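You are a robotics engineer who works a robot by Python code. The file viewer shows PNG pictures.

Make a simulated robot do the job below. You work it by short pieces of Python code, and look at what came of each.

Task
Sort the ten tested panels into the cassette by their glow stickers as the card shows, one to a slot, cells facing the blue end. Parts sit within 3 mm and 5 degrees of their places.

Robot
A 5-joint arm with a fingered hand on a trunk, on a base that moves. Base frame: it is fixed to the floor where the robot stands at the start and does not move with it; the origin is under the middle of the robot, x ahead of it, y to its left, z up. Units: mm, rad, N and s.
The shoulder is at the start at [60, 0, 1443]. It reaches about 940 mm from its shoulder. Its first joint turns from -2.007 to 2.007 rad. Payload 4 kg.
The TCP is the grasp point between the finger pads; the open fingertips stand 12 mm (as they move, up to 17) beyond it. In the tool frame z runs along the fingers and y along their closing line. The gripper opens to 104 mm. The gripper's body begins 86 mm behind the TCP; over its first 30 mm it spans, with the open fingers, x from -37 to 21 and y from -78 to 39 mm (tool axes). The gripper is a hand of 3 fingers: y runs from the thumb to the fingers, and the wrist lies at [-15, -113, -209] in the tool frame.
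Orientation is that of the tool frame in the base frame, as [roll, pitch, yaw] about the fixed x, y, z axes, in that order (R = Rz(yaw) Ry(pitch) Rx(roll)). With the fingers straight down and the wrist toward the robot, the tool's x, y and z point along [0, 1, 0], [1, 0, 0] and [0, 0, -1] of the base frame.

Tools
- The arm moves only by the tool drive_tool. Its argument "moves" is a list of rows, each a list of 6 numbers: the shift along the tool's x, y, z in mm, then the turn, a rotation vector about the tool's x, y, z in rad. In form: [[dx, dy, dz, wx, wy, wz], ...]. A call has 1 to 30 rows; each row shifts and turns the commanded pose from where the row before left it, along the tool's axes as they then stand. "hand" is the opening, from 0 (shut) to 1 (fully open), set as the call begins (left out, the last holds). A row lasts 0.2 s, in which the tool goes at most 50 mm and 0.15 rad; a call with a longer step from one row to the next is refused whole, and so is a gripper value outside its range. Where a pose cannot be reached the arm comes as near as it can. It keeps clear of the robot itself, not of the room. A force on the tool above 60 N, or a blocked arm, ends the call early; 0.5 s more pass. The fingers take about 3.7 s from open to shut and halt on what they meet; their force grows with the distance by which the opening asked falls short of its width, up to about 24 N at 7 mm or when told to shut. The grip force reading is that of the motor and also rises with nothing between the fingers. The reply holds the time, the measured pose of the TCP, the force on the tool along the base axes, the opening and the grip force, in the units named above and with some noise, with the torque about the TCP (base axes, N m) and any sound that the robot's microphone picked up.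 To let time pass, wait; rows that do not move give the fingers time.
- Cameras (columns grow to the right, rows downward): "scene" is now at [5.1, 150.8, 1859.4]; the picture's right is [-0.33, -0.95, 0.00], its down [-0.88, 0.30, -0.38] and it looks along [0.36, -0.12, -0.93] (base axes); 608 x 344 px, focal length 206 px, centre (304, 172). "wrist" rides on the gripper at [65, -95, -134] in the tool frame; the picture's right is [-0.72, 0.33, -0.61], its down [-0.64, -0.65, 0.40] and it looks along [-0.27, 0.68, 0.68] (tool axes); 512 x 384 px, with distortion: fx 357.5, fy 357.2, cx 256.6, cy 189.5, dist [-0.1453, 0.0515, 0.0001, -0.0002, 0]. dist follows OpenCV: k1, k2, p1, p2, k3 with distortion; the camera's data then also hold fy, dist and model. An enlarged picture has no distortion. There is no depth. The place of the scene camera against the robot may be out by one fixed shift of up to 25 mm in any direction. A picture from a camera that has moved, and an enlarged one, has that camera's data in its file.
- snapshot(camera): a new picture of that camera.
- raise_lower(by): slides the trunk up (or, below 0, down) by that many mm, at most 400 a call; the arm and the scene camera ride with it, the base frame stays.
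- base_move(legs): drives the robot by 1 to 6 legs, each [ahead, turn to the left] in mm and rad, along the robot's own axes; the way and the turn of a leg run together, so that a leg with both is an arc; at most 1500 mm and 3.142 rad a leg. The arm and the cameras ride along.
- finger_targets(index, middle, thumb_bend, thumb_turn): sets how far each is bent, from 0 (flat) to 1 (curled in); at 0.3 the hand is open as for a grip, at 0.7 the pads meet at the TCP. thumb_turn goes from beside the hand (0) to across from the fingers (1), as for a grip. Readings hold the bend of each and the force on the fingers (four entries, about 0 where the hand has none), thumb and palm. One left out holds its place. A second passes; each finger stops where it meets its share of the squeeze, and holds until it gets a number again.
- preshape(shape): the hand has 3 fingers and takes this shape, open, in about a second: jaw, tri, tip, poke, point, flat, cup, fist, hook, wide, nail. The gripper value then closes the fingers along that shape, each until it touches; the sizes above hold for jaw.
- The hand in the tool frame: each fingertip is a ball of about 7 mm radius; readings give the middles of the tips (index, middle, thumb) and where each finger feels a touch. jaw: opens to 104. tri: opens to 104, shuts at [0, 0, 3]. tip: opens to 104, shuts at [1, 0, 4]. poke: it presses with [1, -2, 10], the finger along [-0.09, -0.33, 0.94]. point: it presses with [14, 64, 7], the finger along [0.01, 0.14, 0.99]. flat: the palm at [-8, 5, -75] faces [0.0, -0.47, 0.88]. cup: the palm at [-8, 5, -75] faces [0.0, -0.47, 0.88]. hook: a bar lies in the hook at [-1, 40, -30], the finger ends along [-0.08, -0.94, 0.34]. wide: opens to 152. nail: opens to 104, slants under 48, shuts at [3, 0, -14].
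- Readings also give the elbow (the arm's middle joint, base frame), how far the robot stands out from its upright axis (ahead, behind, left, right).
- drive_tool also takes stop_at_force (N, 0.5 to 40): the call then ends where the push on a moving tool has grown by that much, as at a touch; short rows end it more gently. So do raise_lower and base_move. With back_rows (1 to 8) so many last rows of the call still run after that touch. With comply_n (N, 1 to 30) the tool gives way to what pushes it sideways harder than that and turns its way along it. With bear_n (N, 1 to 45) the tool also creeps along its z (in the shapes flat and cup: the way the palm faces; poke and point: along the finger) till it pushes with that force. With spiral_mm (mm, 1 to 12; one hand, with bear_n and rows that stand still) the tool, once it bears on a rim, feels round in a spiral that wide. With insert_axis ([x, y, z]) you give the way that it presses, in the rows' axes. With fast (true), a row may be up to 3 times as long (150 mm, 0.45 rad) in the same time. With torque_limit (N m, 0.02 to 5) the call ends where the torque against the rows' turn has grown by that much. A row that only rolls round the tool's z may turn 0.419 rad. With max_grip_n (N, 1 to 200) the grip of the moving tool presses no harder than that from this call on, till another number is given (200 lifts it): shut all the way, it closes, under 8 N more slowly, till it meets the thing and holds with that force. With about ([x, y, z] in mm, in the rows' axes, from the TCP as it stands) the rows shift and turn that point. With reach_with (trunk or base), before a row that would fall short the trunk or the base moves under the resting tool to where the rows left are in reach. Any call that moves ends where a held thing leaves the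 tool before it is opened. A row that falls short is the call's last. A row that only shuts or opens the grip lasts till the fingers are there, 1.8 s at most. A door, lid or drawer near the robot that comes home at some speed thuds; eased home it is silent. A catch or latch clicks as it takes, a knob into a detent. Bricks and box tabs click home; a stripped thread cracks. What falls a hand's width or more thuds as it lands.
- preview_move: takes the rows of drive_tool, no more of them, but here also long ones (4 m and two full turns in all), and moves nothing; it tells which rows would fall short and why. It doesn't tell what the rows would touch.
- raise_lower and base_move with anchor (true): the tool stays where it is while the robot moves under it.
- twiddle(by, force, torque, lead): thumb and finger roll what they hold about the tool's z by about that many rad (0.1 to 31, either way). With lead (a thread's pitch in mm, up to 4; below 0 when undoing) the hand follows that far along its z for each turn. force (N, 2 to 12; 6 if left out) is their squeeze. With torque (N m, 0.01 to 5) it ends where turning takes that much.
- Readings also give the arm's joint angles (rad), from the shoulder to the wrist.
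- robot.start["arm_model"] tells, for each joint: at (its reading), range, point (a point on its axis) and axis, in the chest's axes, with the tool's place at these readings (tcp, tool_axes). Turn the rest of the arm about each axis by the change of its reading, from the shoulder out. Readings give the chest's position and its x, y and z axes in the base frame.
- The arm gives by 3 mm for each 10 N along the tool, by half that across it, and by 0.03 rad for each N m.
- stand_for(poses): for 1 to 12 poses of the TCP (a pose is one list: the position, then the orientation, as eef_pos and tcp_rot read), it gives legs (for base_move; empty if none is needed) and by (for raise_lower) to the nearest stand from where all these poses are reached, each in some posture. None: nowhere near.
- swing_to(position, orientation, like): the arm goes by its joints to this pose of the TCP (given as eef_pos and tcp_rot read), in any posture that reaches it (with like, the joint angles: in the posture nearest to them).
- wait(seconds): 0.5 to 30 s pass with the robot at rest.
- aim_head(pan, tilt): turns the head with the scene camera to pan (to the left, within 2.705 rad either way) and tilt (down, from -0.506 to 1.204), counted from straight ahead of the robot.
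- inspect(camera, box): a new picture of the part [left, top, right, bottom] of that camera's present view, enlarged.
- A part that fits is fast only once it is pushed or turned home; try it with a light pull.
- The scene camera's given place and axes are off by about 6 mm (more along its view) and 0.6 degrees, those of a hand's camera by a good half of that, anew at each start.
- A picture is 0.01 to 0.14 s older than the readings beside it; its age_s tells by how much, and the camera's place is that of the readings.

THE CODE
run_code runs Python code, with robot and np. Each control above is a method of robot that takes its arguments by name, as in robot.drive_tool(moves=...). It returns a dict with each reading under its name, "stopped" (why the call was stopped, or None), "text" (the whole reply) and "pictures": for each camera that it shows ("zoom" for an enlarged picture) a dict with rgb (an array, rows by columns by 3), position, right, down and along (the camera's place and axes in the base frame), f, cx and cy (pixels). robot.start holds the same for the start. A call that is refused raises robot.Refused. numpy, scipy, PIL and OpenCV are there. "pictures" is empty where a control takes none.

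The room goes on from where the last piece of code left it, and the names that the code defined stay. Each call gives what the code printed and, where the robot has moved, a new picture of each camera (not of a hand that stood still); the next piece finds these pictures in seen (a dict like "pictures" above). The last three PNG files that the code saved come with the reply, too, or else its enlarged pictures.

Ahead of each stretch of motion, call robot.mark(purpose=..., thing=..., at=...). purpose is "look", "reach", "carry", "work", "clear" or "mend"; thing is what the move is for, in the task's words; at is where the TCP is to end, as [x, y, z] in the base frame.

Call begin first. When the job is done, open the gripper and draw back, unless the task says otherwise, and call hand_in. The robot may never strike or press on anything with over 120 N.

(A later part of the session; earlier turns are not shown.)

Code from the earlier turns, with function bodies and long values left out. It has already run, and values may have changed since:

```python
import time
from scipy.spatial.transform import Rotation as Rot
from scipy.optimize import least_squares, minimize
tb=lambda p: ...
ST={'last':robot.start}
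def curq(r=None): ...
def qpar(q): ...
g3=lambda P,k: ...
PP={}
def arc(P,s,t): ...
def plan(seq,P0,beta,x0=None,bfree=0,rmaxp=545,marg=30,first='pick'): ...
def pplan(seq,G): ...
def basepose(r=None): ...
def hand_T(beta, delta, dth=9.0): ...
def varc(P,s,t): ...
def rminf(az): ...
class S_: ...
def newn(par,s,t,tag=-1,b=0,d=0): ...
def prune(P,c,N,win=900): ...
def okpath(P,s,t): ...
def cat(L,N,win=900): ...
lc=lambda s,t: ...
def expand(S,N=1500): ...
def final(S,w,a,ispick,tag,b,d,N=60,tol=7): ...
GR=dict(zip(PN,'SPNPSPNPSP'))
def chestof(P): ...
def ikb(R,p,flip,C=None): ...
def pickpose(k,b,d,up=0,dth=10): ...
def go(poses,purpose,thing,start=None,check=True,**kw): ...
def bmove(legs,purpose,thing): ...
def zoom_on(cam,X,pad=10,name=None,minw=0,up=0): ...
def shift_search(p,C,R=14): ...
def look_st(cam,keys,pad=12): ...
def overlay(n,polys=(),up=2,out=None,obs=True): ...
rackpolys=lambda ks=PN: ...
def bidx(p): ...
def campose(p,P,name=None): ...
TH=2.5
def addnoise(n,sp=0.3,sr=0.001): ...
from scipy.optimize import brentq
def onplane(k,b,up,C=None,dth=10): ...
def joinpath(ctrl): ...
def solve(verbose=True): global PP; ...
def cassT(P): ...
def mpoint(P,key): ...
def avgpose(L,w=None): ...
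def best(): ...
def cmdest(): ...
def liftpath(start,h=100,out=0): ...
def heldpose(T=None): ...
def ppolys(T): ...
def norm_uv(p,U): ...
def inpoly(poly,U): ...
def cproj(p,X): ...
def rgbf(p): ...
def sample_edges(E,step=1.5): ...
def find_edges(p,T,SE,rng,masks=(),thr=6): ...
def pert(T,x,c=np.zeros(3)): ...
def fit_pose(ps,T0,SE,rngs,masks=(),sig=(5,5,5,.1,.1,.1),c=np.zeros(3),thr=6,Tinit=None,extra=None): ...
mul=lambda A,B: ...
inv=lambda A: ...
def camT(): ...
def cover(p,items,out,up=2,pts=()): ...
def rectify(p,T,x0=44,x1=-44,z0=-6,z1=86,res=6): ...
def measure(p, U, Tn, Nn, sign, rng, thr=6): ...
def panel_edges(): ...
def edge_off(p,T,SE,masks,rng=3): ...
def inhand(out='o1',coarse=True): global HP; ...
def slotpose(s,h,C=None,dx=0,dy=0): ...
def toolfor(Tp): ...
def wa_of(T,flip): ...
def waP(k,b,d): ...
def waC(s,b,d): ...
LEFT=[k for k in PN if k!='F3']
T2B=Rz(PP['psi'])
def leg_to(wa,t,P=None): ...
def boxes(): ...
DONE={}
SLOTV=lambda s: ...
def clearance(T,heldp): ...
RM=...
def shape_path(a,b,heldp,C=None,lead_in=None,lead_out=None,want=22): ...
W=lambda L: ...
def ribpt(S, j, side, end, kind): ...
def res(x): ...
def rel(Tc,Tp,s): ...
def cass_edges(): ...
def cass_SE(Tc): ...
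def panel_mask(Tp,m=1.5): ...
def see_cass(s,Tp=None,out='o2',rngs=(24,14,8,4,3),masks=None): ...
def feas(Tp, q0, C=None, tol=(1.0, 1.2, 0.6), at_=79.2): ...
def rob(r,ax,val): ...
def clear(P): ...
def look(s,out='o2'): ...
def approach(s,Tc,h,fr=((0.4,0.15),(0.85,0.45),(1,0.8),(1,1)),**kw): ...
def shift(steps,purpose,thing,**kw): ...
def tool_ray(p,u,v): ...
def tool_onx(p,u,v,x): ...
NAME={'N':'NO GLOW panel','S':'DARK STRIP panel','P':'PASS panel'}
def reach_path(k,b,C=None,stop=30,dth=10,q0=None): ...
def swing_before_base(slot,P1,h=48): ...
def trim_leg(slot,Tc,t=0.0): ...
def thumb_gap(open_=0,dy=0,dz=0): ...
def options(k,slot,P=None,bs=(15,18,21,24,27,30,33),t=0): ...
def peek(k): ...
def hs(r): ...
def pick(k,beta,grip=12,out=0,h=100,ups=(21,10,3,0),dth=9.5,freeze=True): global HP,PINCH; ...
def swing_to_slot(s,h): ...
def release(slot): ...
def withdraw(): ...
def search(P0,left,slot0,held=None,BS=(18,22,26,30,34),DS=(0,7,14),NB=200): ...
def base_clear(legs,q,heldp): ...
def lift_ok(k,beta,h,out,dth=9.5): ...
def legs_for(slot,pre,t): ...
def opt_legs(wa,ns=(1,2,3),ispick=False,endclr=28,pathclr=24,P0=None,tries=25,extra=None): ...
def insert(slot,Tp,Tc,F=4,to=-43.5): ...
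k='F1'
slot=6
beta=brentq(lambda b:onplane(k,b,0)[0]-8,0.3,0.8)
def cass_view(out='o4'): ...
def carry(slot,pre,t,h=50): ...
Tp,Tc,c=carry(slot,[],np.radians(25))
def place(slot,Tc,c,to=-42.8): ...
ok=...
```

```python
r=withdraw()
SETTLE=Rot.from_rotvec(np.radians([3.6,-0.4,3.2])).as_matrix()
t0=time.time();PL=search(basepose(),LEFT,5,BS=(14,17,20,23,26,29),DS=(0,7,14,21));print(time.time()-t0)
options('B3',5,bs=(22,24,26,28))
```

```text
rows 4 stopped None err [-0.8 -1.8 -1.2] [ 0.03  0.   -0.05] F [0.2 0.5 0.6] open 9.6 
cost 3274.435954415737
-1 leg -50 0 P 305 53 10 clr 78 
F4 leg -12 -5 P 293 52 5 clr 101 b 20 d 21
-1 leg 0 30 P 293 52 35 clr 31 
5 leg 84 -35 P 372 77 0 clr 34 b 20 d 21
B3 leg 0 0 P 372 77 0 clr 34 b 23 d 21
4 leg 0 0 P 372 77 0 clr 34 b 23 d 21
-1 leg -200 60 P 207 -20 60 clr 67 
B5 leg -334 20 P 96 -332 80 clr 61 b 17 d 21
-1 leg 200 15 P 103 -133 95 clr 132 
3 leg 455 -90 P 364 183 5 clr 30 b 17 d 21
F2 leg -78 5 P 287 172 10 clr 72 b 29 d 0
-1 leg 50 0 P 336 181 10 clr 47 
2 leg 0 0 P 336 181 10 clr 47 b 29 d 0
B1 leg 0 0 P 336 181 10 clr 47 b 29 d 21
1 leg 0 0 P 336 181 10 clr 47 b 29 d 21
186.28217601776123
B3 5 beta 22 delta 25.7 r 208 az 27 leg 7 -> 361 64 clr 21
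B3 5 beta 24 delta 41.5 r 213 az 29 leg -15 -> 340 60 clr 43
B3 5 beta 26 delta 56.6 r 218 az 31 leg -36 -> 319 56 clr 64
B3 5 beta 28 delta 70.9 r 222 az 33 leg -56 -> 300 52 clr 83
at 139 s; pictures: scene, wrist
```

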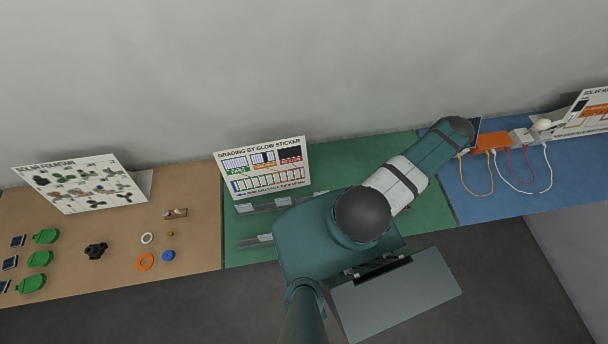

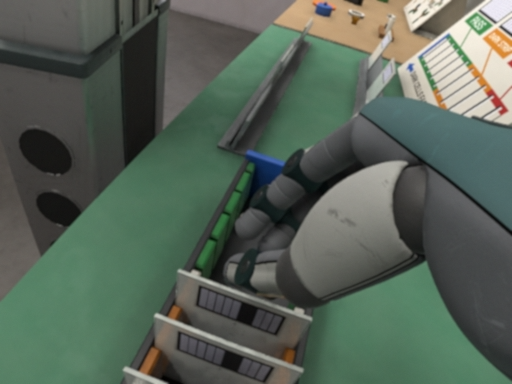

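```python
k='F4';slot=5
for b in (20,22,24):
  for t in (-10,-5,0,8,15):
    leg=leg_to(waP(k,np.radians(b),20),np.radians(t));P=arc(basepose(),*leg);q=qpar(ikb(*pickpose(k,np.radians(b),20),False,chestof(P))[0])
    l2=leg_to(waC(slot,np.radians(b),20),-P[2],P);Q=arc(P,*l2)
    b3=brentq(lambda x:onplane('B3',x,0,chestof(Q))[0]-20,0.1,0.9);l3=leg_to(waC(4,b3,20),0,Q)
    print(b,t,'leg %.0f r %.0f az %.0f | leg %.0f -> %.0f %.0f clr %.0f | B3 beta %.1f leg %.0f'%(leg[0],q[1],np.degrees(q[0]),l2[0],Q[0],Q[1],clear(Q).min(),np.degrees(b3),l3[0]))
```

```text
20 -10 leg -61 r 79 az 35 | leg 89 -> 382 57 clr 25 | B3 beta 26.9 leg -8
20 -5 leg -56 r 74 az 30 | leg 83 -> 382 59 clr 25 | B3 beta 26.5 leg -7
20 0 leg -50 r 67 az 25 | leg 77 -> 381 60 clr 26 | B3 beta 26.1 leg -6
20 8 leg -38 r 54 az 17 | leg 63 -> 380 63 clr 27 | B3 beta 25.5 leg -4
20 15 leg -21 r 37 az 10 | leg 45 -> 378 66 clr 29 | B3 beta 25.0 leg -3
22 -10 leg -46 r 62 az 37 | leg 65 -> 374 58 clr 33 | B3 beta 25.6 leg 4
22 -5 leg -40 r 55 az 32 | leg 60 -> 374 60 clr 33 | B3 beta 25.3 leg 5
22 0 leg -34 r 48 az 27 | leg 52 -> 373 61 clr 34 | B3 beta 25.0 leg 5
22 8 leg -20 r 32 az 19 | leg 37 -> 372 63 clr 35 | B3 beta 24.5 leg 7
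22 15 leg -2 r 14 az 12 | leg 19 -> 370 66 clr 37 | B3 beta 24.0 leg 8
24 -10 leg -34 r 47 az 39 | leg 46 -> 366 59 clr 41 | B3 beta 24.4 leg 15
24 -5 leg -28 r 40 az 34 | leg 39 -> 366 60 clr 41 | B3 beta 24.2 leg 15
24 0 leg -21 r 32 az 29 | leg 32 -> 365 62 clr 42 | B3 beta 24.0 leg 16
24 8 leg -6 r 15 az 21 | leg 16 -> 364 63 clr 43 | B3 beta 23.7 leg 17
24 15 leg 11 r -3 az 14 | leg -2 -> 363 65 clr 44 | B3 beta 23.3 leg 18
at 139 s; pictures: none, as the robot has not moved
```

```python
BOX=[((369,-580,0),(940,580,800)),((440,20,800),(495,515,858)),((600,20,800),(655,515,858)),((492,-362,800),(587,-42,858))]
def boxes(): return BOX+[((498,SLOTV(s)-3,800),(581,SLOTV(s)+3,887)) for s in DONE]+[((PP['u'+k[0]]-22,PP['v'+k]-41,800),(PP['u'+k[0]]+5,PP['v'+k]+41,889)) for k in LEFT]
leg=leg_to(waP(k,np.radians(22),20),np.radians(-8));print(leg)
o,b,P1=base_clear([leg],curq(),False);assert o>14 and b>22
r=bmove([leg],'reach',NAME[GR[k]])
beta=brentq(lambda b:onplane(k,b,0)[0]-20,0.2,0.8);print(np.degrees(beta))
poses=reach_path(k,beta);print([tb(p).round().tolist() for R,p in poses])
r=go(poses,'reach',NAME[GR[k]],start=best(),hand=0.2);peek(k)
print({(h,o):lift_ok(k,beta,h,o) for h in (70,75,80,85) for o in (10,20)})
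```

```text
(np.float64(-43.775459737292486), np.float64(-0.13962634015954636))
base path: hand clearance 20, base clearance 29, end [311.  58.] 2.5
base stopped None at [313.2  56.8] 2.62 off [ 2.4 -0.7] 0.17 clock 140.1
22.490584688088152
delta 20.0 q [-35.  98. 136. -83.  48.] [  67. -325.]
rows 19 clear [32, 35, 44, 40, 37, 34, 31, 30, 35, 28, 26, 27, 30, 25, 22, 26, 28, 22, 11]
[[458.0, -231.0, 923.0], [465.0, -205.0, 922.0], [472.0, -171.0, 922.0], [477.0, -140.0, 921.0], [481.0, -111.0, 919.0], [483.0, -84.0, 918.0], [484.0, -58.0, 916.0], [485.0, -34.0, 913.0], [486.0, -11.0, 911.0], [488.0, 12.0, 909.0], [490.0, 34.0, 907.0], [492.0, 57.0, 906.0], [495.0, 80.0, 907.0], [498.0, 104.0, 910.0], [499.0, 128.0, 915.0], [498.0, 153.0, 920.0], [495.0, 177.0, 924.0], [491.0, 192.0, 921.0], [486.0, 194.0, 909.0]]
rows 19 stopped None err [ 0.5  1.8 -0.9] [ 0.03 -0.    0.04] F [-0.2 -0.4  0.2] open 19.3 
{(70, 10): True, (70, 20): True, (75, 10): True, (75, 20): True, (80, 10): False, (80, 20): True, (85, 10): False, (85, 20): False}
at 144 s; pictures: scene, wrist, o1.png
```

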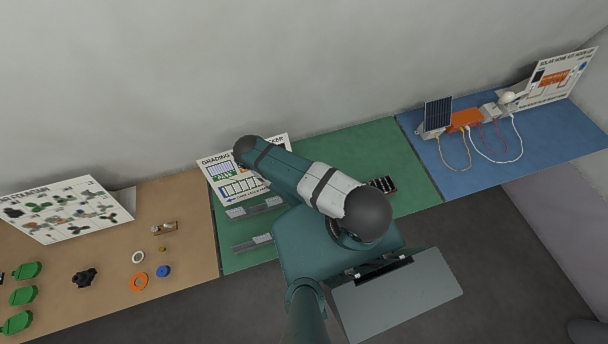

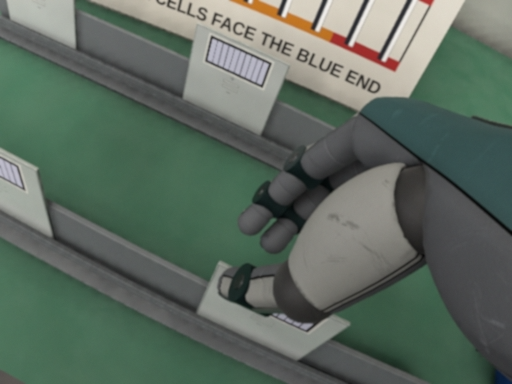

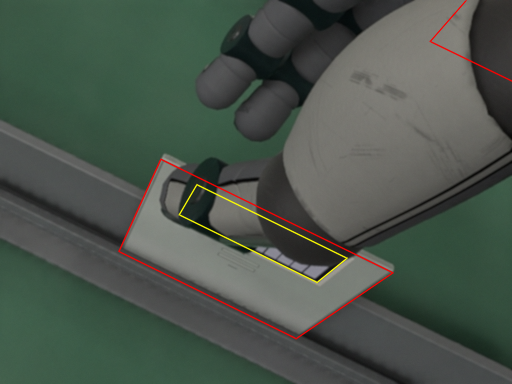

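```python
_RM=RM
RM=lambda X:np.maximum(_RM(X),np.sqrt(np.maximum(0,280**2-X[:,0]**2))-6)
pick(k,beta,h=72,out=12)
L=legs_for(slot,[],-basepose()[2]);print(L);base_clear(L,curq(),True)
```

```text
rows 4 stopped None err [-2.3 -0.2 -0.6] [-0.08 -0.05  0.08] F [-0.1  0.5  0.3] open 19.3 
147.0 jaw 11.7 [9.2, 2.7, 0.0, 0.0, 11.7, 0.0] [0.69, 0.7, 0.7, 1.0] [[6.0, 5.1, 4.9], [-11.6, 6.3, 3.9], [-0.1, -7.0, 2.8]]
147.9 fingers 11.0 [6.7, 4.0, 0.0, 0.0, 10.3, 0.0] [0.69, 0.7, 0.7, 1.0] [[5.2, 6.6, 4.9], [-11.6, 6.3, 3.9], [0.6, -6.3, 2.7]]
rows 7 stopped None err [ 2.3 -0.3  2.2] [ 0.02 -0.    0.01] F [-0.1  0.4 -0.4] open 0.0 
149.8 fingers 10.0 [6.9, 3.5, 0.0, 0.1, 10.2, 0.1] [0.68, 0.7, 0.7, 1.0] [[5.2, 6.6, 4.9], [-11.6, 6.3, 3.9], [0.6, -6.3, 2.7]]
inhand n 241 mad 0.08 tips [[26.5, 7.4, 8.8], [10.6, 7.6, 14.3], [21.5, -5.5, 9.9]] normal [-0.033  0.994  0.101] beta 22.8
settle [ 5.805 -0.232  1.899]
[(np.float64(73.47317363057556), np.float64(-0.04533075856500568))]
base path: hand clearance 26, base clearance 23, end [384.  59.] 0.0
at 150 s; pictures: scene, wrist, o1.png
```

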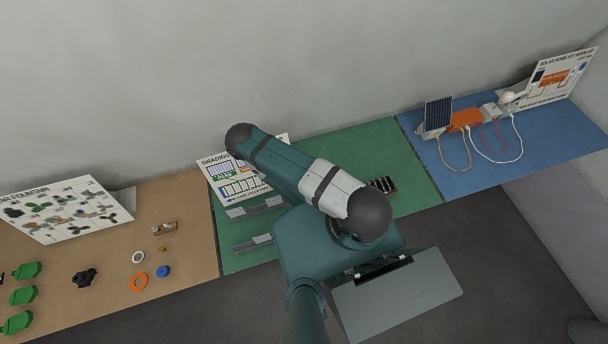

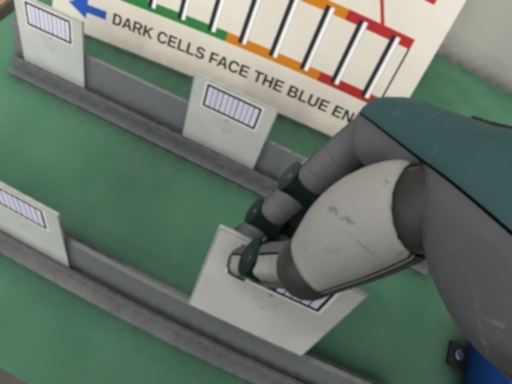

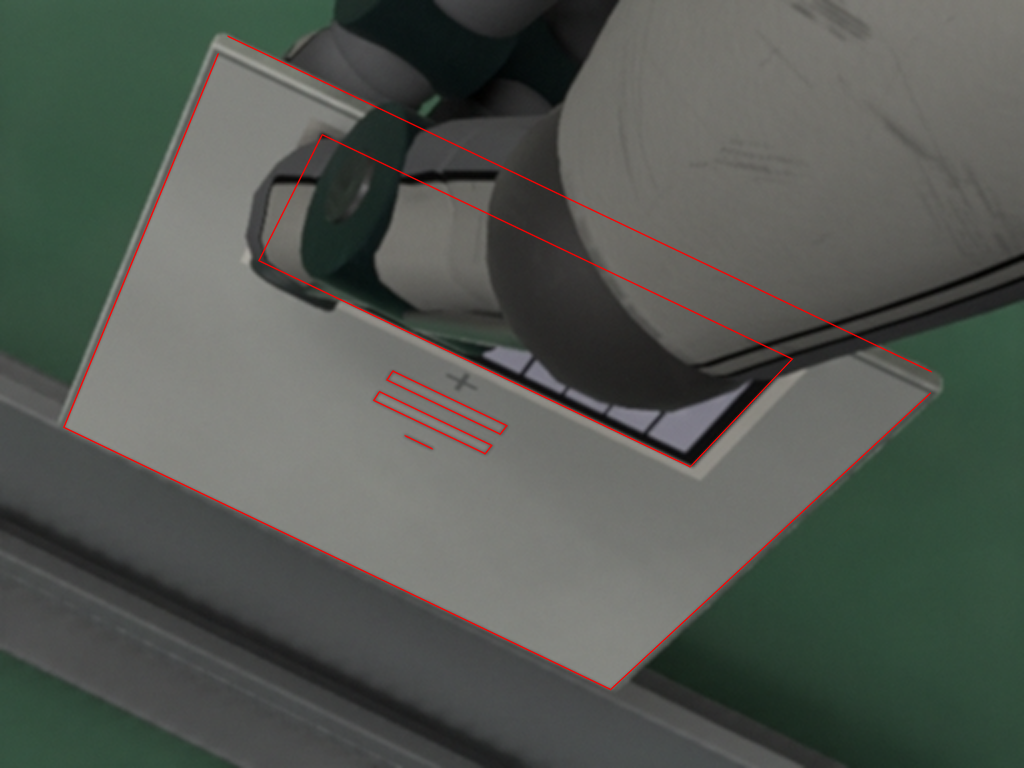

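```python
Tp,Tc,c=carry(slot,[],-basepose()[2],h=42)
```

```text
base path: hand clearance 26, base clearance 23, end [384.  59.] 0.0
q [  66.   76.   97.   55. -149.] [ 417. -304.]
rows 20 clear [25, 23, 22, 22, 24, 28, 33, 38, 52, 52, 49, 43, 37, 31, 26, 24, 24, 27, 31, 33]
base path: hand clearance 26, base clearance 23, end [384.  59.] 0.0
rows 20 stopped None err [ 0.2 -0.4 -1. ] [ 0.08 -0.09 -0.22] F [0.5 0.9 0.3] open 0.0 
154.2 fingers 10.2 [7.0, 3.3, 0.1, 0.0, 10.2, 0.0] [0.68, 0.7, 0.7, 1.0] [[5.2, 6.6, 4.9], [-11.6, 6.3, 3.9], [0.6, -6.3, 2.7]]
inhand n 243 mad 0.09 tips [[26.5, 7.3, 8.6], [10.6, 7.6, 14.2], [21.5, -5.6, 10.1]] normal [-0.046  0.99   0.131] beta 22.9
[(np.float64(76.47565842080725), np.float64(-0.04533075856500568))]
base path: hand clearance 23, base clearance 20, end [387.  58.] 0.0
base stopped None at [384.9  60. ] 0.19 off [-2.1  1.6] 0.19 clock 155.3
155.3 fingers 10.0 [6.9, 3.3, 0.1, 0.2, 10.1, 0.1] [0.68, 0.7, 0.7, 1.0] [[5.2, 6.6, 4.9], [-11.6, 6.3, 3.9], [0.6, -6.3, 2.7]]
inhand n 239 mad 0.11 tips [[26.5, 7.3, 8.6], [10.6, 7.6, 14.2], [21.5, -5.6, 10.2]] normal [-0.045  0.99   0.135] beta 22.9
cass n [35, 34, 97] mad 0.34 x [ 0.79 -0.12 -0.08] [ 0.1 -1.6  0.6]
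bottom mid [ 3.1  -2.27 41.2 ] L [-36.9  -2.4  41.3] R [43.1 -2.2 41.1] top [  3.2   0.7 120.3] rot deg [-2.12  0.11  0.13]
residual tilt [-0.04  0.14  0.09]
(np.float64(1.678290799064536), 0.0)
at 155 s; pictures: scene, wrist, o2.png
```

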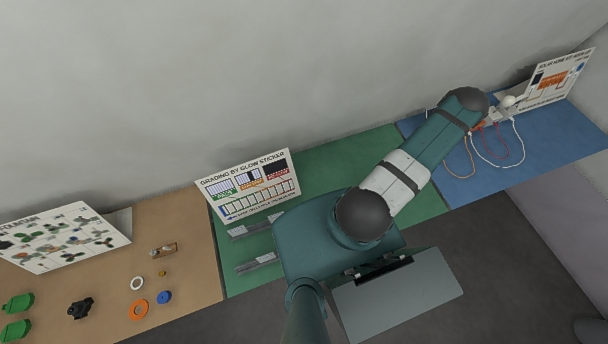

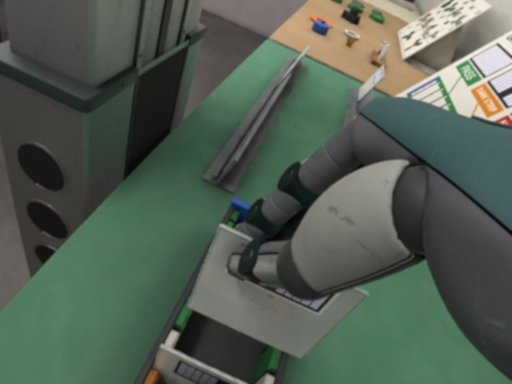

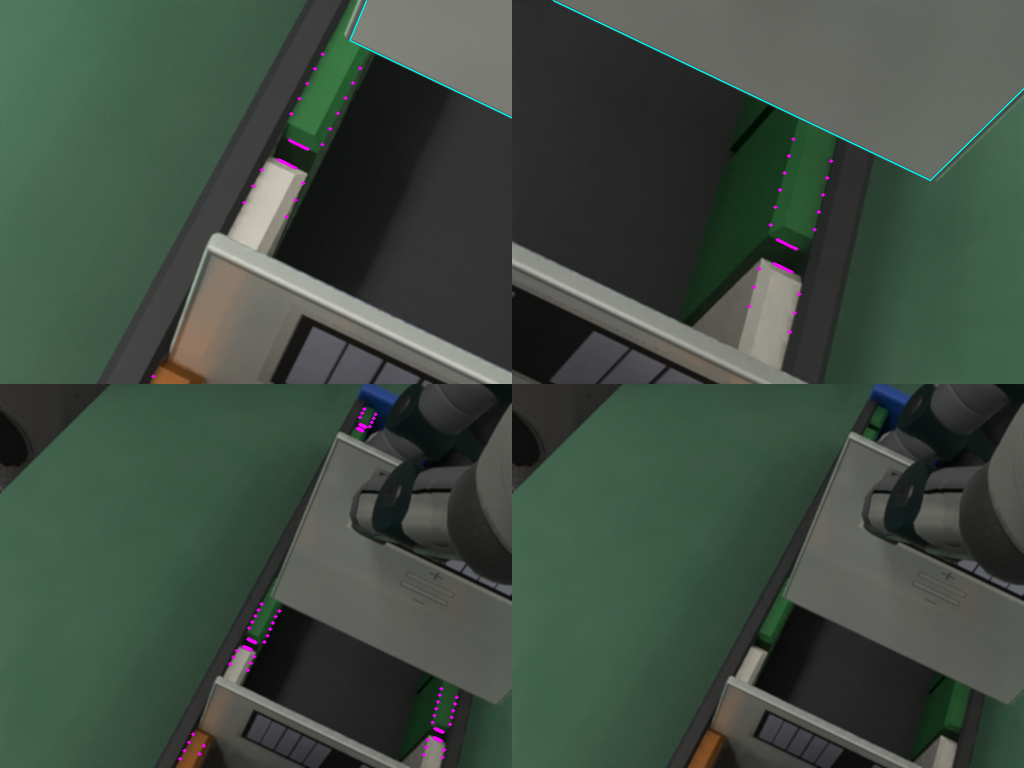

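```python
def depth_for():
    for dz in (1.5,2,2.5,3,3.5,4):
        if thumb_gap(0,0,dz)>=0.7: break
    print('stop above floor',dz,thumb_gap(0,0,dz));return -44.3+dz
def place(slot,Tc,c):
    fr=((0.25,0.12),(0.65,0.4),(0.95,0.7),(1,0.92),(1,1)) if c[2]>30 else ((0.6,0.25),(1,0.7),(1,1))
    st,poses=approach(slot,Tc,7,fr=fr)
    r=go(poses,'carry',NAME[GR[ST['k']]],start=st);hs(r)
    Tp,Tc,c=look(slot);ST['see']=(Tp,Tc,c);to=depth_for()
    if abs(c[0])<1.6 and abs(c[1])<1.6:
        c2,r=insert(slot,Tp,Tc,to=to)
        return c2[2]<to+2.5 and not r['stopped']
    return False
ok=place(slot,Tc,c);print(ok)
if ok: ok=release(slot)
```

```text
residual tilt [-0.04  0.14  0.09]
rows 5 stopped None err [ 1.2 -2.4 -0.3] [-0.22 -0.05 -0.14] F [-0.1  0.5 -0.8] open 0.0 
156.6 fingers 10.2 [7.0, 3.3, 0.1, 0.0, 10.3, 0.0] [0.68, 0.7, 0.7, 1.0] [[5.2, 6.6, 4.9], [-11.6, 6.3, 3.9], [0.6, -6.3, 2.7]]
inhand n 241 mad 0.11 tips [[26.5, 7.2, 8.5], [10.6, 7.6, 14.1], [21.5, -5.7, 10.1]] normal [-0.047  0.99   0.136] beta 22.9
cass n [11, 11, 70] mad 0.15 x [ 0.92  0.58 -0.42] [-0.1 -0.3 -0.1]
bottom mid [ 0.8  -1.3   6.55] L [-39.2  -1.1   6.6] R [40.8 -1.5  6.5] top [ 0.8 -0.8 85.8] rot deg [-0.35  0.03 -0.25]
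stop above floor 3 0.8
rows 12 stopped None err [0.5 1.5 0.9] [0.32 0.18 0.1 ] F [-0.6 -0.3 -0.7] open 0.0 
159.4 fingers 10.8 [7.0, 3.2, 0.0, 0.0, 10.2, 0.0] [0.68, 0.7, 0.7, 1.0] [[5.2, 6.6, 4.9], [-11.6, 6.3, 3.9], [0.6, -6.3, 2.7]]
cass n [0, 0, 93] mad 0.28 x [-0.6  -0.18  0.29] [-0.2 -0.  -0.2]
bottom mid [  1.13   1.63 -42.06] L [-38.9   1.6 -42. ] R [ 41.1   1.6 -42.2] top [ 1.3  1.7 37.1] rot deg [-0.07  0.13 -0.  ]
edge offsets [None, 0.83, None, -0.07, 0.26, -0.17, 0.32]
True
160.7 fingers 0.0 [0.0, 0.0, 0.1, 0.1, 0.0, 0.1] [0.6, 0.65, 0.67, 1.0] [[5.9, 17.5, 5.3], [-11.1, 13.8, 4.4], [0.6, -11.2, 3.0]]
0.6843333333333333 [-0.2, 0.1, -0.3] None
[[27.2, 18.0, 7.1], [11.2, 15.0, 13.3], [21.7, -10.5, 11.1]]
at 161 s; pictures: scene, wrist, o2.png, o3.png, o1.png
```

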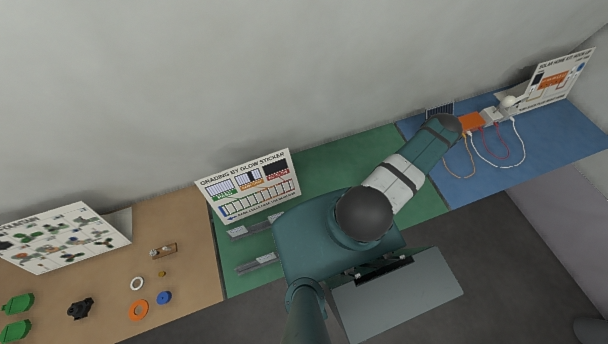

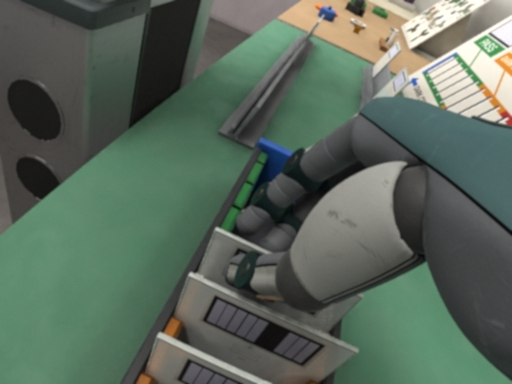

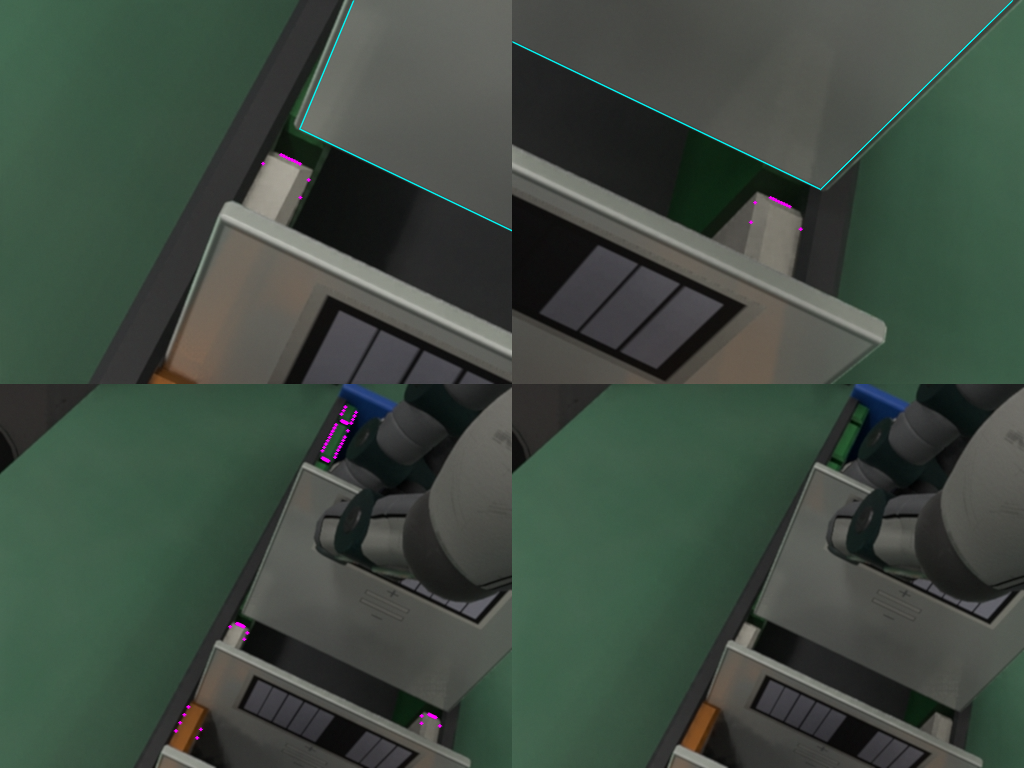

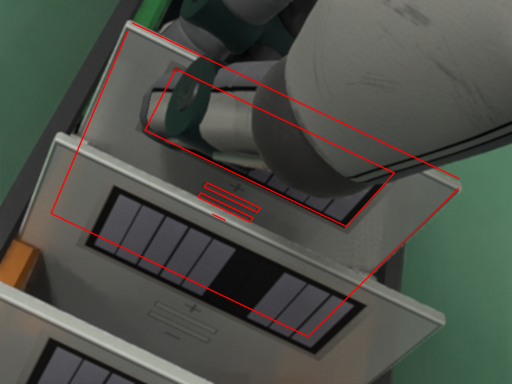

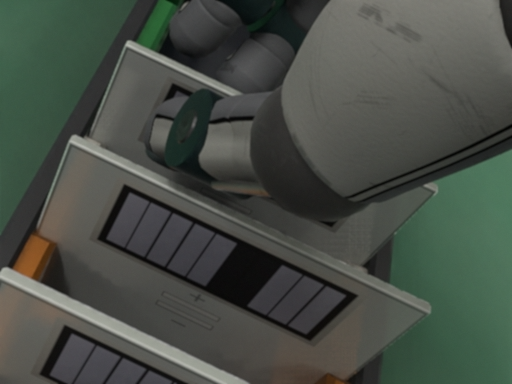

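```python
SETTLE=Rot.from_rotvec(np.radians([4.5,-0.4,3.0])).as_matrix()
options('B3',4,bs=(25,26,26.5,27,28))
t0=time.time();PL=search(basepose()-[6,0,0],LEFT,4,BS=(14,17,20,23,26,29),DS=(0,7,14,21));print(time.time()-t0)
```

```text
B3 4 beta 25 delta 4.3 r 170 az 40 leg 11 -> 399 58 clr 7
B3 4 beta 26 delta 10.7 r 171 az 41 leg 2 -> 390 58 clr 17
B3 4 beta 26 delta 13.9 r 172 az 42 leg -3 -> 385 58 clr 21
B3 4 beta 27 delta 17.1 r 173 az 42 leg -7 -> 380 58 clr 26
B3 4 beta 28 delta 23.2 r 175 az 43 leg -17 -> 371 58 clr 35
cost 2531.9758770279436
B3 leg -5 0 P 377 58 0 clr 30 b 26 d 21
4 leg 0 0 P 377 58 0 clr 30 b 26 d 21
-1 leg -250 60 P 170 -62 60 clr 104 
B5 leg -282 35 P 111 -333 95 clr 48 b 17 d 21
-1 leg 200 0 P 93 -134 95 clr 142 
3 leg 472 -90 P 365 192 5 clr 30 b 17 d 21
F2 leg -94 5 P 272 180 10 clr 70 b 26 d 7
2 leg 80 -5 P 351 190 5 clr 39 b 26 d 7
B1 leg 0 0 P 351 190 5 clr 39 b 29 d 7
1 leg 0 0 P 351 190 5 clr 39 b 29 d 7
63.66864490509033
at 161 s; pictures: none, as the robot has not moved
```

```python
def up_and_reach(k,beta):
    st=best();ups=[(st[0],st[1]+T2B@np.array(d,float)) for d in [(0,0.4,5),(0,1.5,18),(0,1.5,36)]]
    q0=ikb(*ups[-1],True)[0];a=qpar(q0);li=a.copy();li[2]+=35
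    qh=ikb(*onplane(k,beta,30)[1],False)[0];m=qpar(ikb(*onplane(k,beta,75)[1],False)[0]);print('delta',onplane(k,beta,0)[0],qpar(qh))
    sw=shape_path(a,qpar(qh),False,lead_in=li,lead_out=m)
    r=go(ups,'clear',NAME[GR[ST['k']]],start=st)
    r=go(sw,'reach',NAME[GR[k]],start=ups[-1],hand=0.2);peek(k)
k='B3';slot=4;beta=np.radians(26.7)
up_and_reach(k,beta);print(lift_ok(k,beta,90,0))
```

```text
delta 15.192794908606231 [   0.733  183.013 -330.606    2.578    0.948]
rows 21 clear [29, 36, 45, 58, 63, 63, 62, 56, 44, 35, 31, 24, 23, 22, 22, 39, 39, 30, 26, 20, 11]
rows 3 stopped None err [-1.3  1.9  0.9] [-0.1  -0.2   0.06] F [-0.   0.1  0. ] open 10.1 
rows 21 stopped None err [-0.1  1.5  1.5] [ 0.09 -0.23  0.32] F [ 0.1  0.7 -0.1] open 21.5 
True
at 166 s; pictures: scene, wrist, o1.png
```

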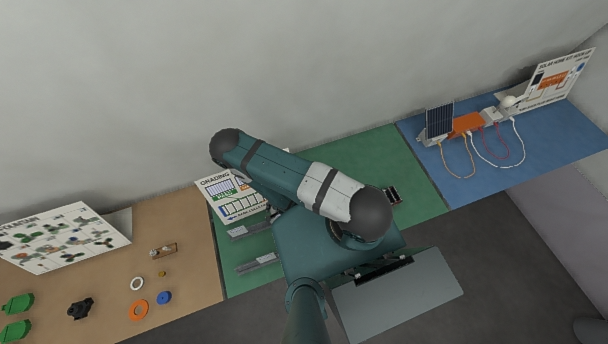

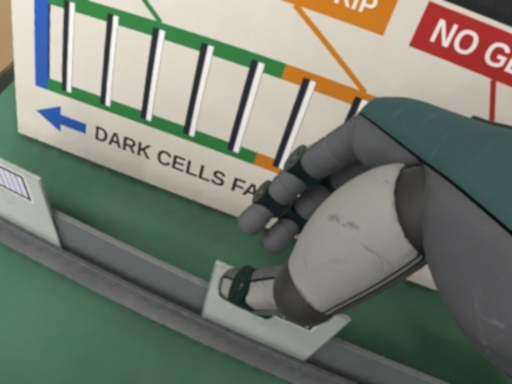

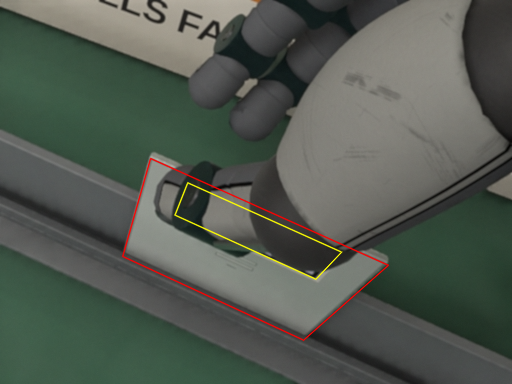

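```python
pick(k,beta,h=85,dth=9);l=leg_to(wa_of(toolfor(slotpose(slot,0)),True),0.0);print(l)
if abs(l[0])<10:
    poses=swing_to_slot(slot,24)
    r=go(poses,'carry',NAME[GR[k]],start=best());hs(r)
    Tp,Tc,c=look(slot);st,poses=approach(slot,Tc,6);print(trim_leg(slot,Tc))
```

```text
rows 4 stopped None err [-0.2 -0.7 -0.1] [-0.15  0.11 -0.1 ] F [ 0.4 -0.1  0.2] open 21.5 
169.1 jaw 12.0 [7.9, 3.0, 0.0, 0.0, 10.6, 0.0] [0.7, 0.71, 0.69, 1.0] [[7.8, 4.3, 4.0], [-10.8, 5.3, 2.2], [-1.1, -8.2, 2.5]]
170.0 fingers 10.5 [6.7, 3.6, 0.0, 0.0, 10.2, 0.1] [0.7, 0.71, 0.69, 1.0] [[7.8, 4.3, 4.0], [-10.8, 5.3, 2.2], [0.2, -8.5, 2.6]]
rows 7 stopped None err [-0.1  0.2  0. ] [-0.12 -0.11 -0.12] F [0.3 0.5 0.5] open 0.0 
171.7 fingers 10.1 [6.6, 3.6, 0.0, 0.0, 10.1, 0.0] [0.7, 0.71, 0.69, 1.0] [[7.8, 4.3, 4.0], [-10.8, 5.3, 2.2], [0.2, -8.5, 2.6]]
inhand n 210 mad 0.41 tips [[22.3, 8.0, 5.4], [5.0, 8.3, 12.4], [15.6, -5.1, 8.2]] normal [0.028 0.998 0.056] beta 27.7
settle [ 3.21  -1.061 -1.655]
(np.float64(4.122314459739997), 0.0)
lat 3.7 q [  61.   78.  100.   48. -139.] [-0.309  0.782  0.46 ]
rows 20 clear [32, 26, 22, 19, 28, 37, 42, 47, 49, 51, 54, 52, 47, 42, 37, 34, 33, 31, 26, 15]
rows 20 stopped None err [-0.7  2.7 -1.3] [ 0.05  0.19 -0.36] F [-0.7 -0.2 -0.7] open 0.0 
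176.2 fingers 10.0 [6.6, 3.6, 0.1, 0.0, 10.1, 0.0] [0.7, 0.71, 0.69, 1.0] [[7.8, 4.3, 4.0], [-10.8, 5.3, 2.2], [0.2, -8.5, 2.6]]
inhand n 248 mad 0.08 tips [[22.2, 7.2, 6.2], [4.9, 7.6, 13.2], [15.6, -5.8, 9.4]] normal [0.019 0.995 0.093] beta 27.7
cass n [29, 29, 65] mad 0.27 x [ 1.25 -0.25  0.23] [-0.1 -0.3  1.3]
bottom mid [-0.82 -0.6  23.48] L [-40.8  -1.1  24.1] R [39.2 -0.1 22.8] top [  0.4   2.7 102.6] rot deg [-2.36  0.93  0.8 ]
residual tilt [-0.7   1.7   1.12]
(np.float64(10.17574613048323), 0.0)
at 176 s; pictures: scene, wrist, o1.png, o2.png
```

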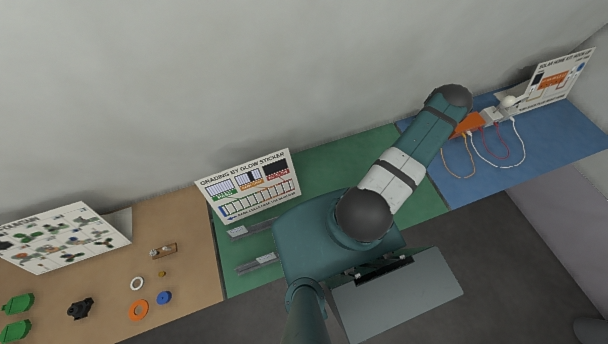

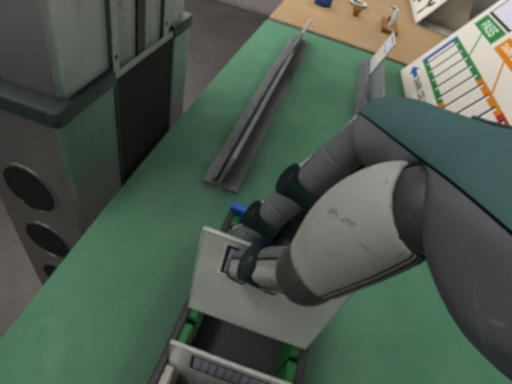

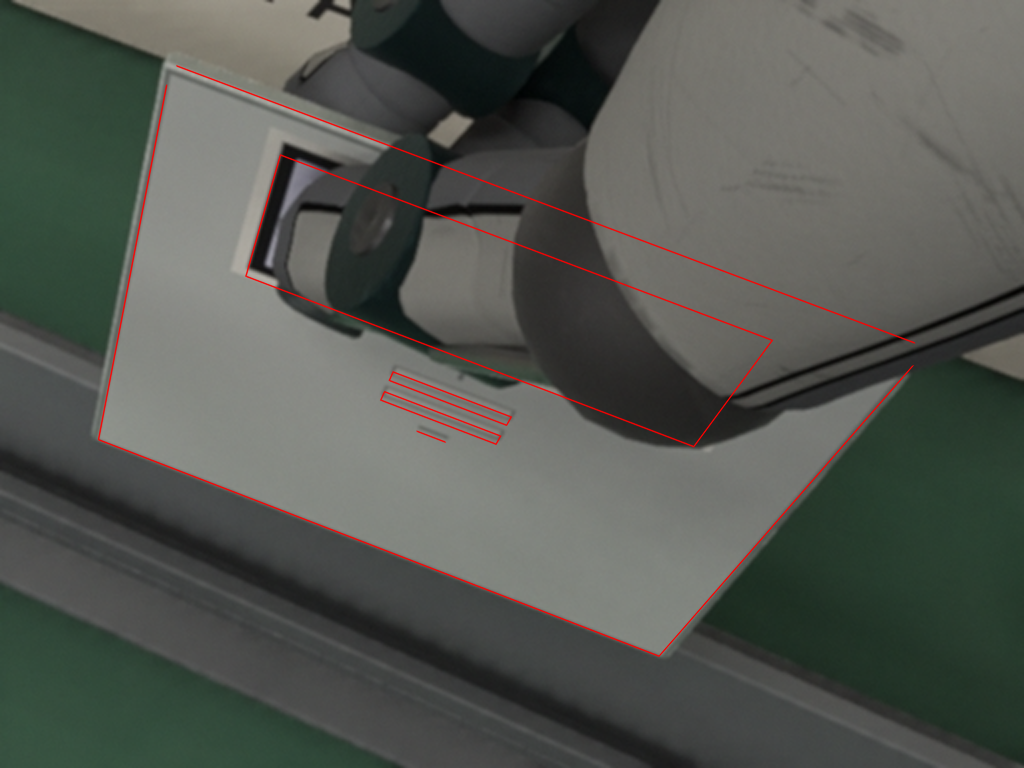

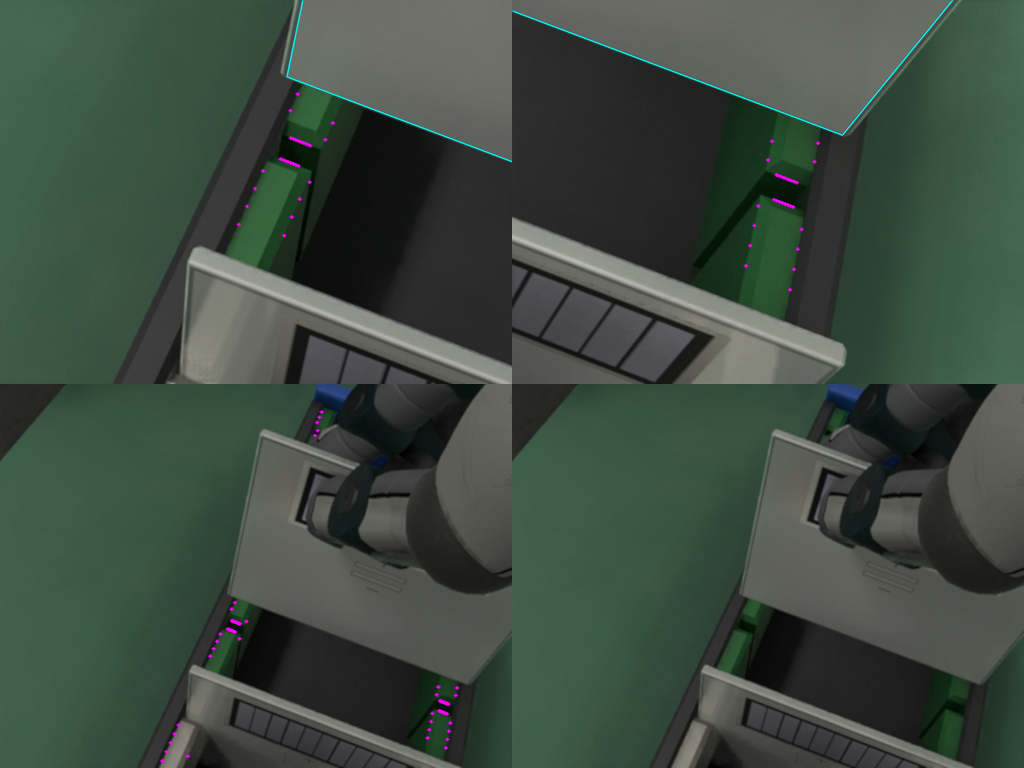

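```python
feas.__defaults__=(None,(1.5,1.3,0.6),79.2)
ok=place(slot,Tc,c);print(ok)
if ok: ok=release(slot)
```

```text
residual tilt [-1.39  1.73  0.95]
rows 3 stopped None err [-0.3  1.   0.9] [ 0.03 -0.29  0.09] F [ 0.1 -0.7  0. ] open 0.0 
177.1 fingers 10.2 [6.6, 3.5, 0.1, 0.0, 10.1, 0.0] [0.7, 0.71, 0.69, 1.0] [[7.8, 4.3, 4.0], [-10.8, 5.3, 2.2], [0.2, -8.5, 2.6]]
inhand n 250 mad 0.10 tips [[22.2, 7.1, 6.2], [4.9, 7.6, 13.2], [15.6, -5.9, 9.4]] normal [0.018 0.995 0.094] beta 27.7
cass n [13, 14, 64] mad 0.21 x [0.38 0.19 0.1 ] [-0.  -0.3  3.1]
bottom mid [ 0.7  -0.66  7.31] L [-39.3  -1.4   8.3] R [40.7  0.1  6.3] top [ 2.6  1.3 86.5] rot deg [-1.38  1.38  1.11]
stop above floor 2 0.7
rows 13 stopped None err [ 1.   1.2 -0. ] [ 0.04 -0.21 -0.08] F [-1.6  0.3 -0.5] open 0.0 
180.1 fingers 9.8 [6.7, 3.2, 0.0, 0.0, 10.0, 0.1] [0.7, 0.71, 0.69, 1.0] [[7.0, 3.8, 4.7], [-10.8, 5.3, 2.2], [0.2, -8.5, 2.6]]
cass n [1, 1, 78] mad 0.34 x [ 0.2   0.81 -0.8 ] [-0.2  0.  -1.2]
bottom mid [ -0.12  -0.25 -42.55] L [-40.1  -1.  -41.5] R [ 39.9   0.5 -43.6] top [ 1.9  1.6 36.6] rot deg [-1.34  1.47  1.13]
edge offsets [None, None, 0.34, None, 0.09, 0.1, 0.35]
True
181.4 fingers 0.1 [0.0, 0.0, 0.0, 0.0, 0.1, 0.0] [0.62, 0.65, 0.66, 1.0] [[6.2, 16.2, 5.1], [-10.6, 13.9, 3.2], [-0.9, -12.2, 2.9]]
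0.6696666666666667 [0.2, 0.0, 0.0] None
[[20.6, 19.1, 7.0], [5.0, 16.3, 13.3], [15.0, -9.5, 10.5]]
at 181 s; pictures: scene, wrist, o2.png, o3.png, o1.png
```

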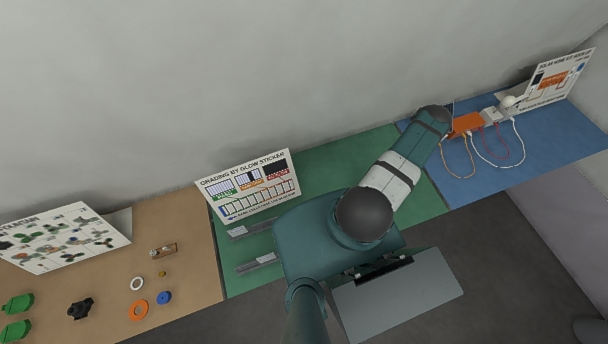

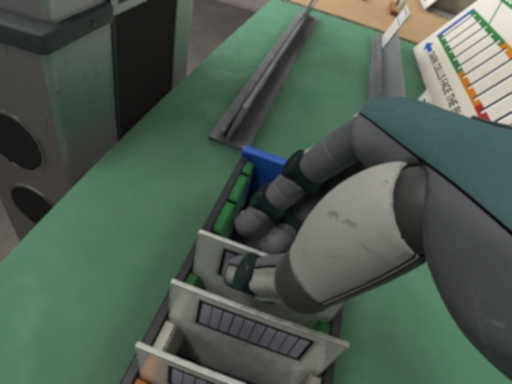

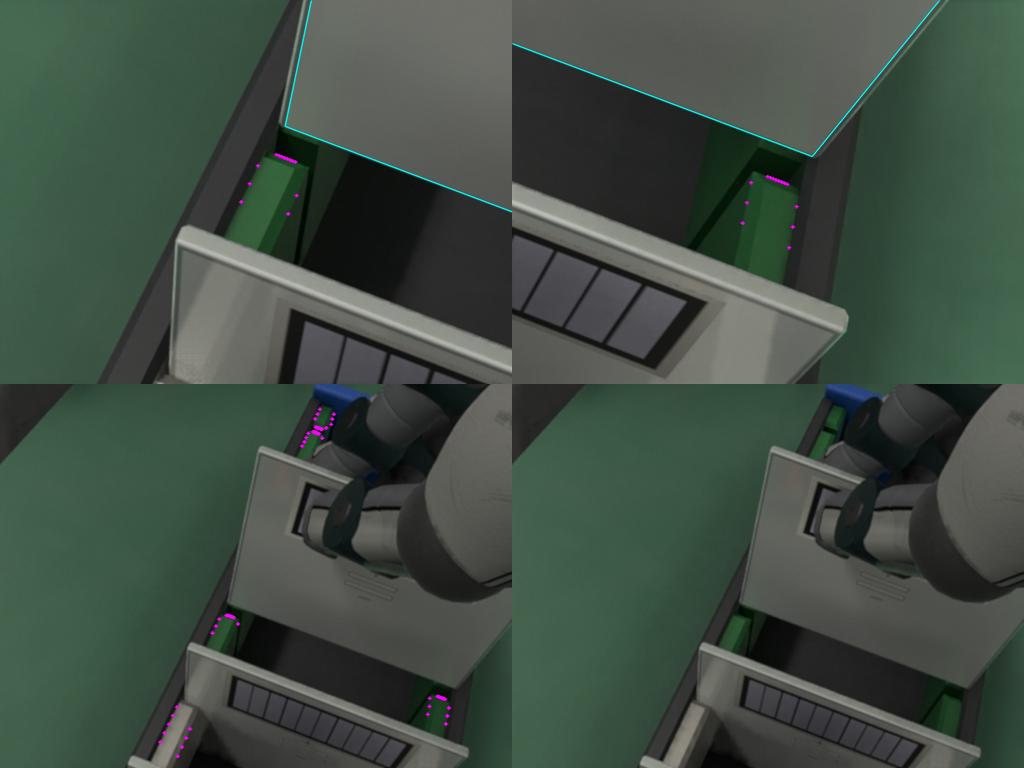

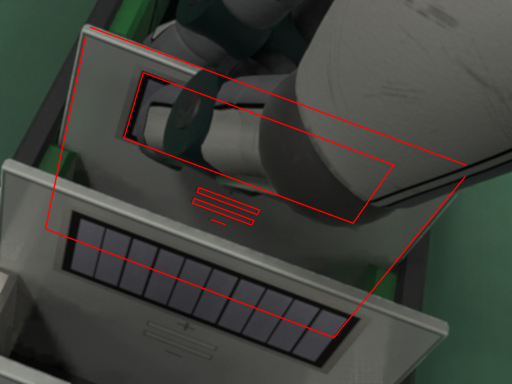

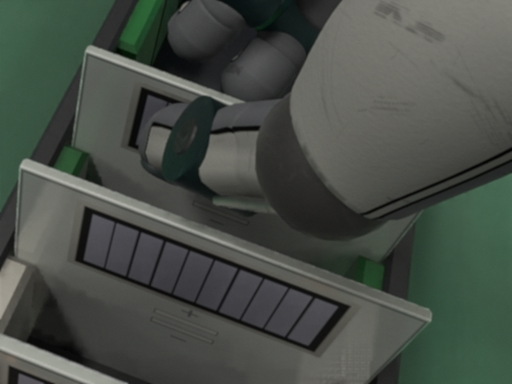

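```python
r=withdraw()
SETTLE=Rot.from_rotvec(np.radians([6,-0.3,1.5])).as_matrix()
def clear(P):
    P=np.atleast_2d(P);u,v,h=P.T;c,s=np.cos(h),np.sin(h);out=[]
    for x,y in((-39,130),(-39,-130),(-200,-135),(-200,135)): out.append(368-(u+c*x-s*y))
    for y,r in ((0,300),(226,95),(-226,95)):
        uu=u-s*y;vv=v+c*y;du=np.maximum(402-uu,0)
        out+= [np.hypot(du,520-vv)-r,np.hypot(du,-515-vv)-r]
    return np.array(out)
def opt_trip(k,slot,n1,n2,d=20,tries=20,pc=24,ec=28):
    P0=basepose();bs=np.radians(np.arange(10,41,5.));tabs=[np.polyfit(bs,np.array([[w[0],w[1],np.arctan2(a[1],a[0])] for w,a in [fn(key,b,d) for b in bs]]),4) for fn,key in((waP,k),(waC,slot))]
    rg=np.random.default_rng(1);c0=clear(P0).min()
    def path(x):
        P=P0;Q=[];o=[];b=x[-1]/10
        for i,(s,t) in enumerate(zip(x[:-1:2]*100,x[1:-1:2]/2.5)):
            f=np.linspace(0,1,9)[1:];q=varc(np.tile(P,(8,1)),s*f,t*f);Q.append(q);P=q[-1]
            if i in(n1-1,n1+n2-1):
                w0,w1,ph=b**np.arange(4,-1,-1)@tabs[len(o)];du=w0-P[0]-60*np.cos(P[2]);dv=w1-P[1]-60*np.sin(P[2]);o.append((-np.sin(ph)*du+np.cos(ph)*dv,np.cos(ph)*du+np.sin(ph)*dv,ph-P[2],P))
        return np.vstack(Q),o
    def ineq(x):
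        Q,o=path(x);return np.r_[(clear(Q[:-1]).ravel()-pc)/50,(clear(Q[-1]).ravel()-ec)/50,(o[0][1]-max(150,rminf(o[0][2])))/100,(560-o[0][1])/100,(530-o[1][1])/100,1.7-abs(o[0][2]),1.7-abs(o[1][2]),-x[0]*100-140*abs(x[1]/2.5)]
    bx=None
    for i in range(tries):
        x0=np.r_[rg.normal(0,1.5,2*(n1+n2)),4];x0[0]=-1.5
        s=minimize(lambda x:np.sqrt(x[:-1:2]**2+x[1:-1:2]**2+1e-3).sum(),x0,method='SLSQP',bounds=[(-6,6)]*(2*(n1+n2))+[(3.1,5.4)],constraints=[{'type':'eq','fun':lambda x:np.array([o[0] for o in path(x)[1]])/50},{'type':'ineq','fun':ineq}],options={'maxiter':120})
        if max(abs(o[0]) for o in path(s.x)[1])<0.5 and ineq(s.x).min()>-0.01 and (bx is None or s.fun<bx.fun):bx=s
    if bx is None: print(n1,n2,'none');return
    x=bx.x;L=list(zip(x[:-1:2]*100,x[1:-1:2]/2.5));o=path(x)[1]
    print(n1,n2,'cost %.0f beta %.1f'%(bx.fun*100,np.degrees(x[-1]/10)),[(round(s),round(np.degrees(t))) for s,t in L],[(round(a[1]),round(np.degrees(a[2])),a[3][:2].round().tolist(),round(np.degrees(a[3][2]))) for a in o]);return L,x[-1]/10
TR={}
for n in ((2,2),(2,3),(3,3)): TR[n]=opt_trip('B5',3,*n)
```

```text
rows 4 stopped None err [-0.6  1.3  0.4] [0.1  0.3  0.04] F [-0.4 -0.8  0.3] open 10.7 
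2 2 cost 1471 beta 18.9 [(-188, 63), (-330, 14), (421, -3), (200, -74)] [(531, -43, [125.0, -347.0], 77), (465, -69, [379.0, 173.0], 0)]
2 3 cost 1454 beta 18.9 [(-195, 66), (-318, 8), (265, 6), (203, -23), (147, -58)] [(525, -41, [128.0, -343.0], 75), (465, -69, [379.0, 173.0], 0)]
3 3 cost 1447 beta 18.9 [(-179, 60), (-150, 14), (-183, -1), (255, 9), (206, -23), (152, -59)] [(521, -39, [129.0, -340.0], 73), (465, -69, [379.0, 173.0], 0)]
at 183 s; pictures: scene, wrist
```

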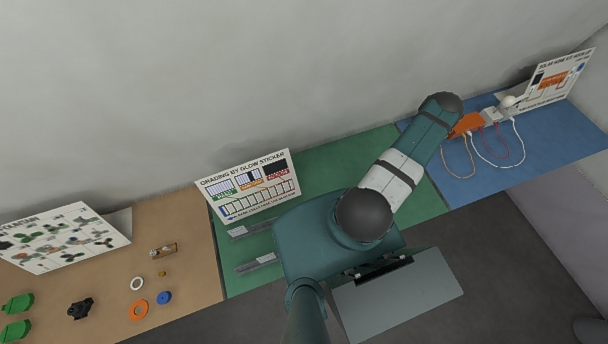

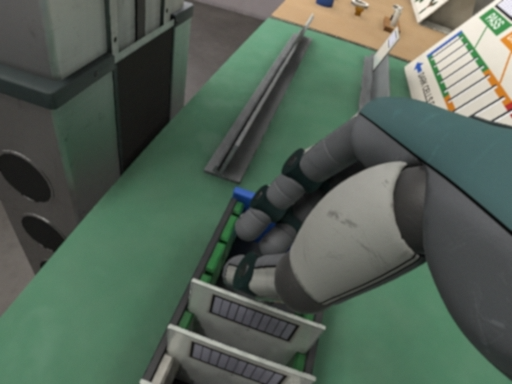

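```python
k='B5';slot=3;beta=np.radians(21.5)
L=opt_legs(waP(k,beta,20),ns=(2,),ispick=True,endclr=45,pathclr=30,extra=lambda P:8*(P[2]-np.radians(78))**2)
o,b,P1=base_clear(L,curq(),False)
P=basepose();print([round(clear(arc(P,L[0][0]*f,L[0][1]*f)).min()) for f in np.linspace(0,1,15)]);P=arc(P,*L[0]);print([round(clear(arc(P,L[1][0]*f,L[1][1]*f)).min()) for f in np.linspace(0,1,15)])
L2=opt_legs(waC(slot,beta,20),ns=(2,),P0=P1,endclr=32,pathclr=30)
```

```text
2 cost 1712 [(-600, 108), (-15, -72)] end [  82. -373.] 36 r 560 az 1
base path: hand clearance 27, base clearance 19, end [  82. -373.] 35.9
[19, 44, 67, 90, 110, 127, 143, 155, 164, 169, 158, 134, 108, 81, 52]
[52, 51, 50, 50, 49, 49, 42, 32, 28, 28, 35, 46, 49, 49, 50]
Traceback (most recent call last):
  File "code91", line 6, in <module>
    L2=opt_legs(waC(slot,beta,20),ns=(2,),P0=P1,endclr=32,pathclr=30)
  File "code72", line 20, in opt_legs
    return min(out,key=lambda o:o[0])[1]
           ~~~^^^^^^^^^^^^^^^^^^^^^^^
ValueError: min() iterable argument is empty
at 183 s; pictures: none, as the robot has not moved
```

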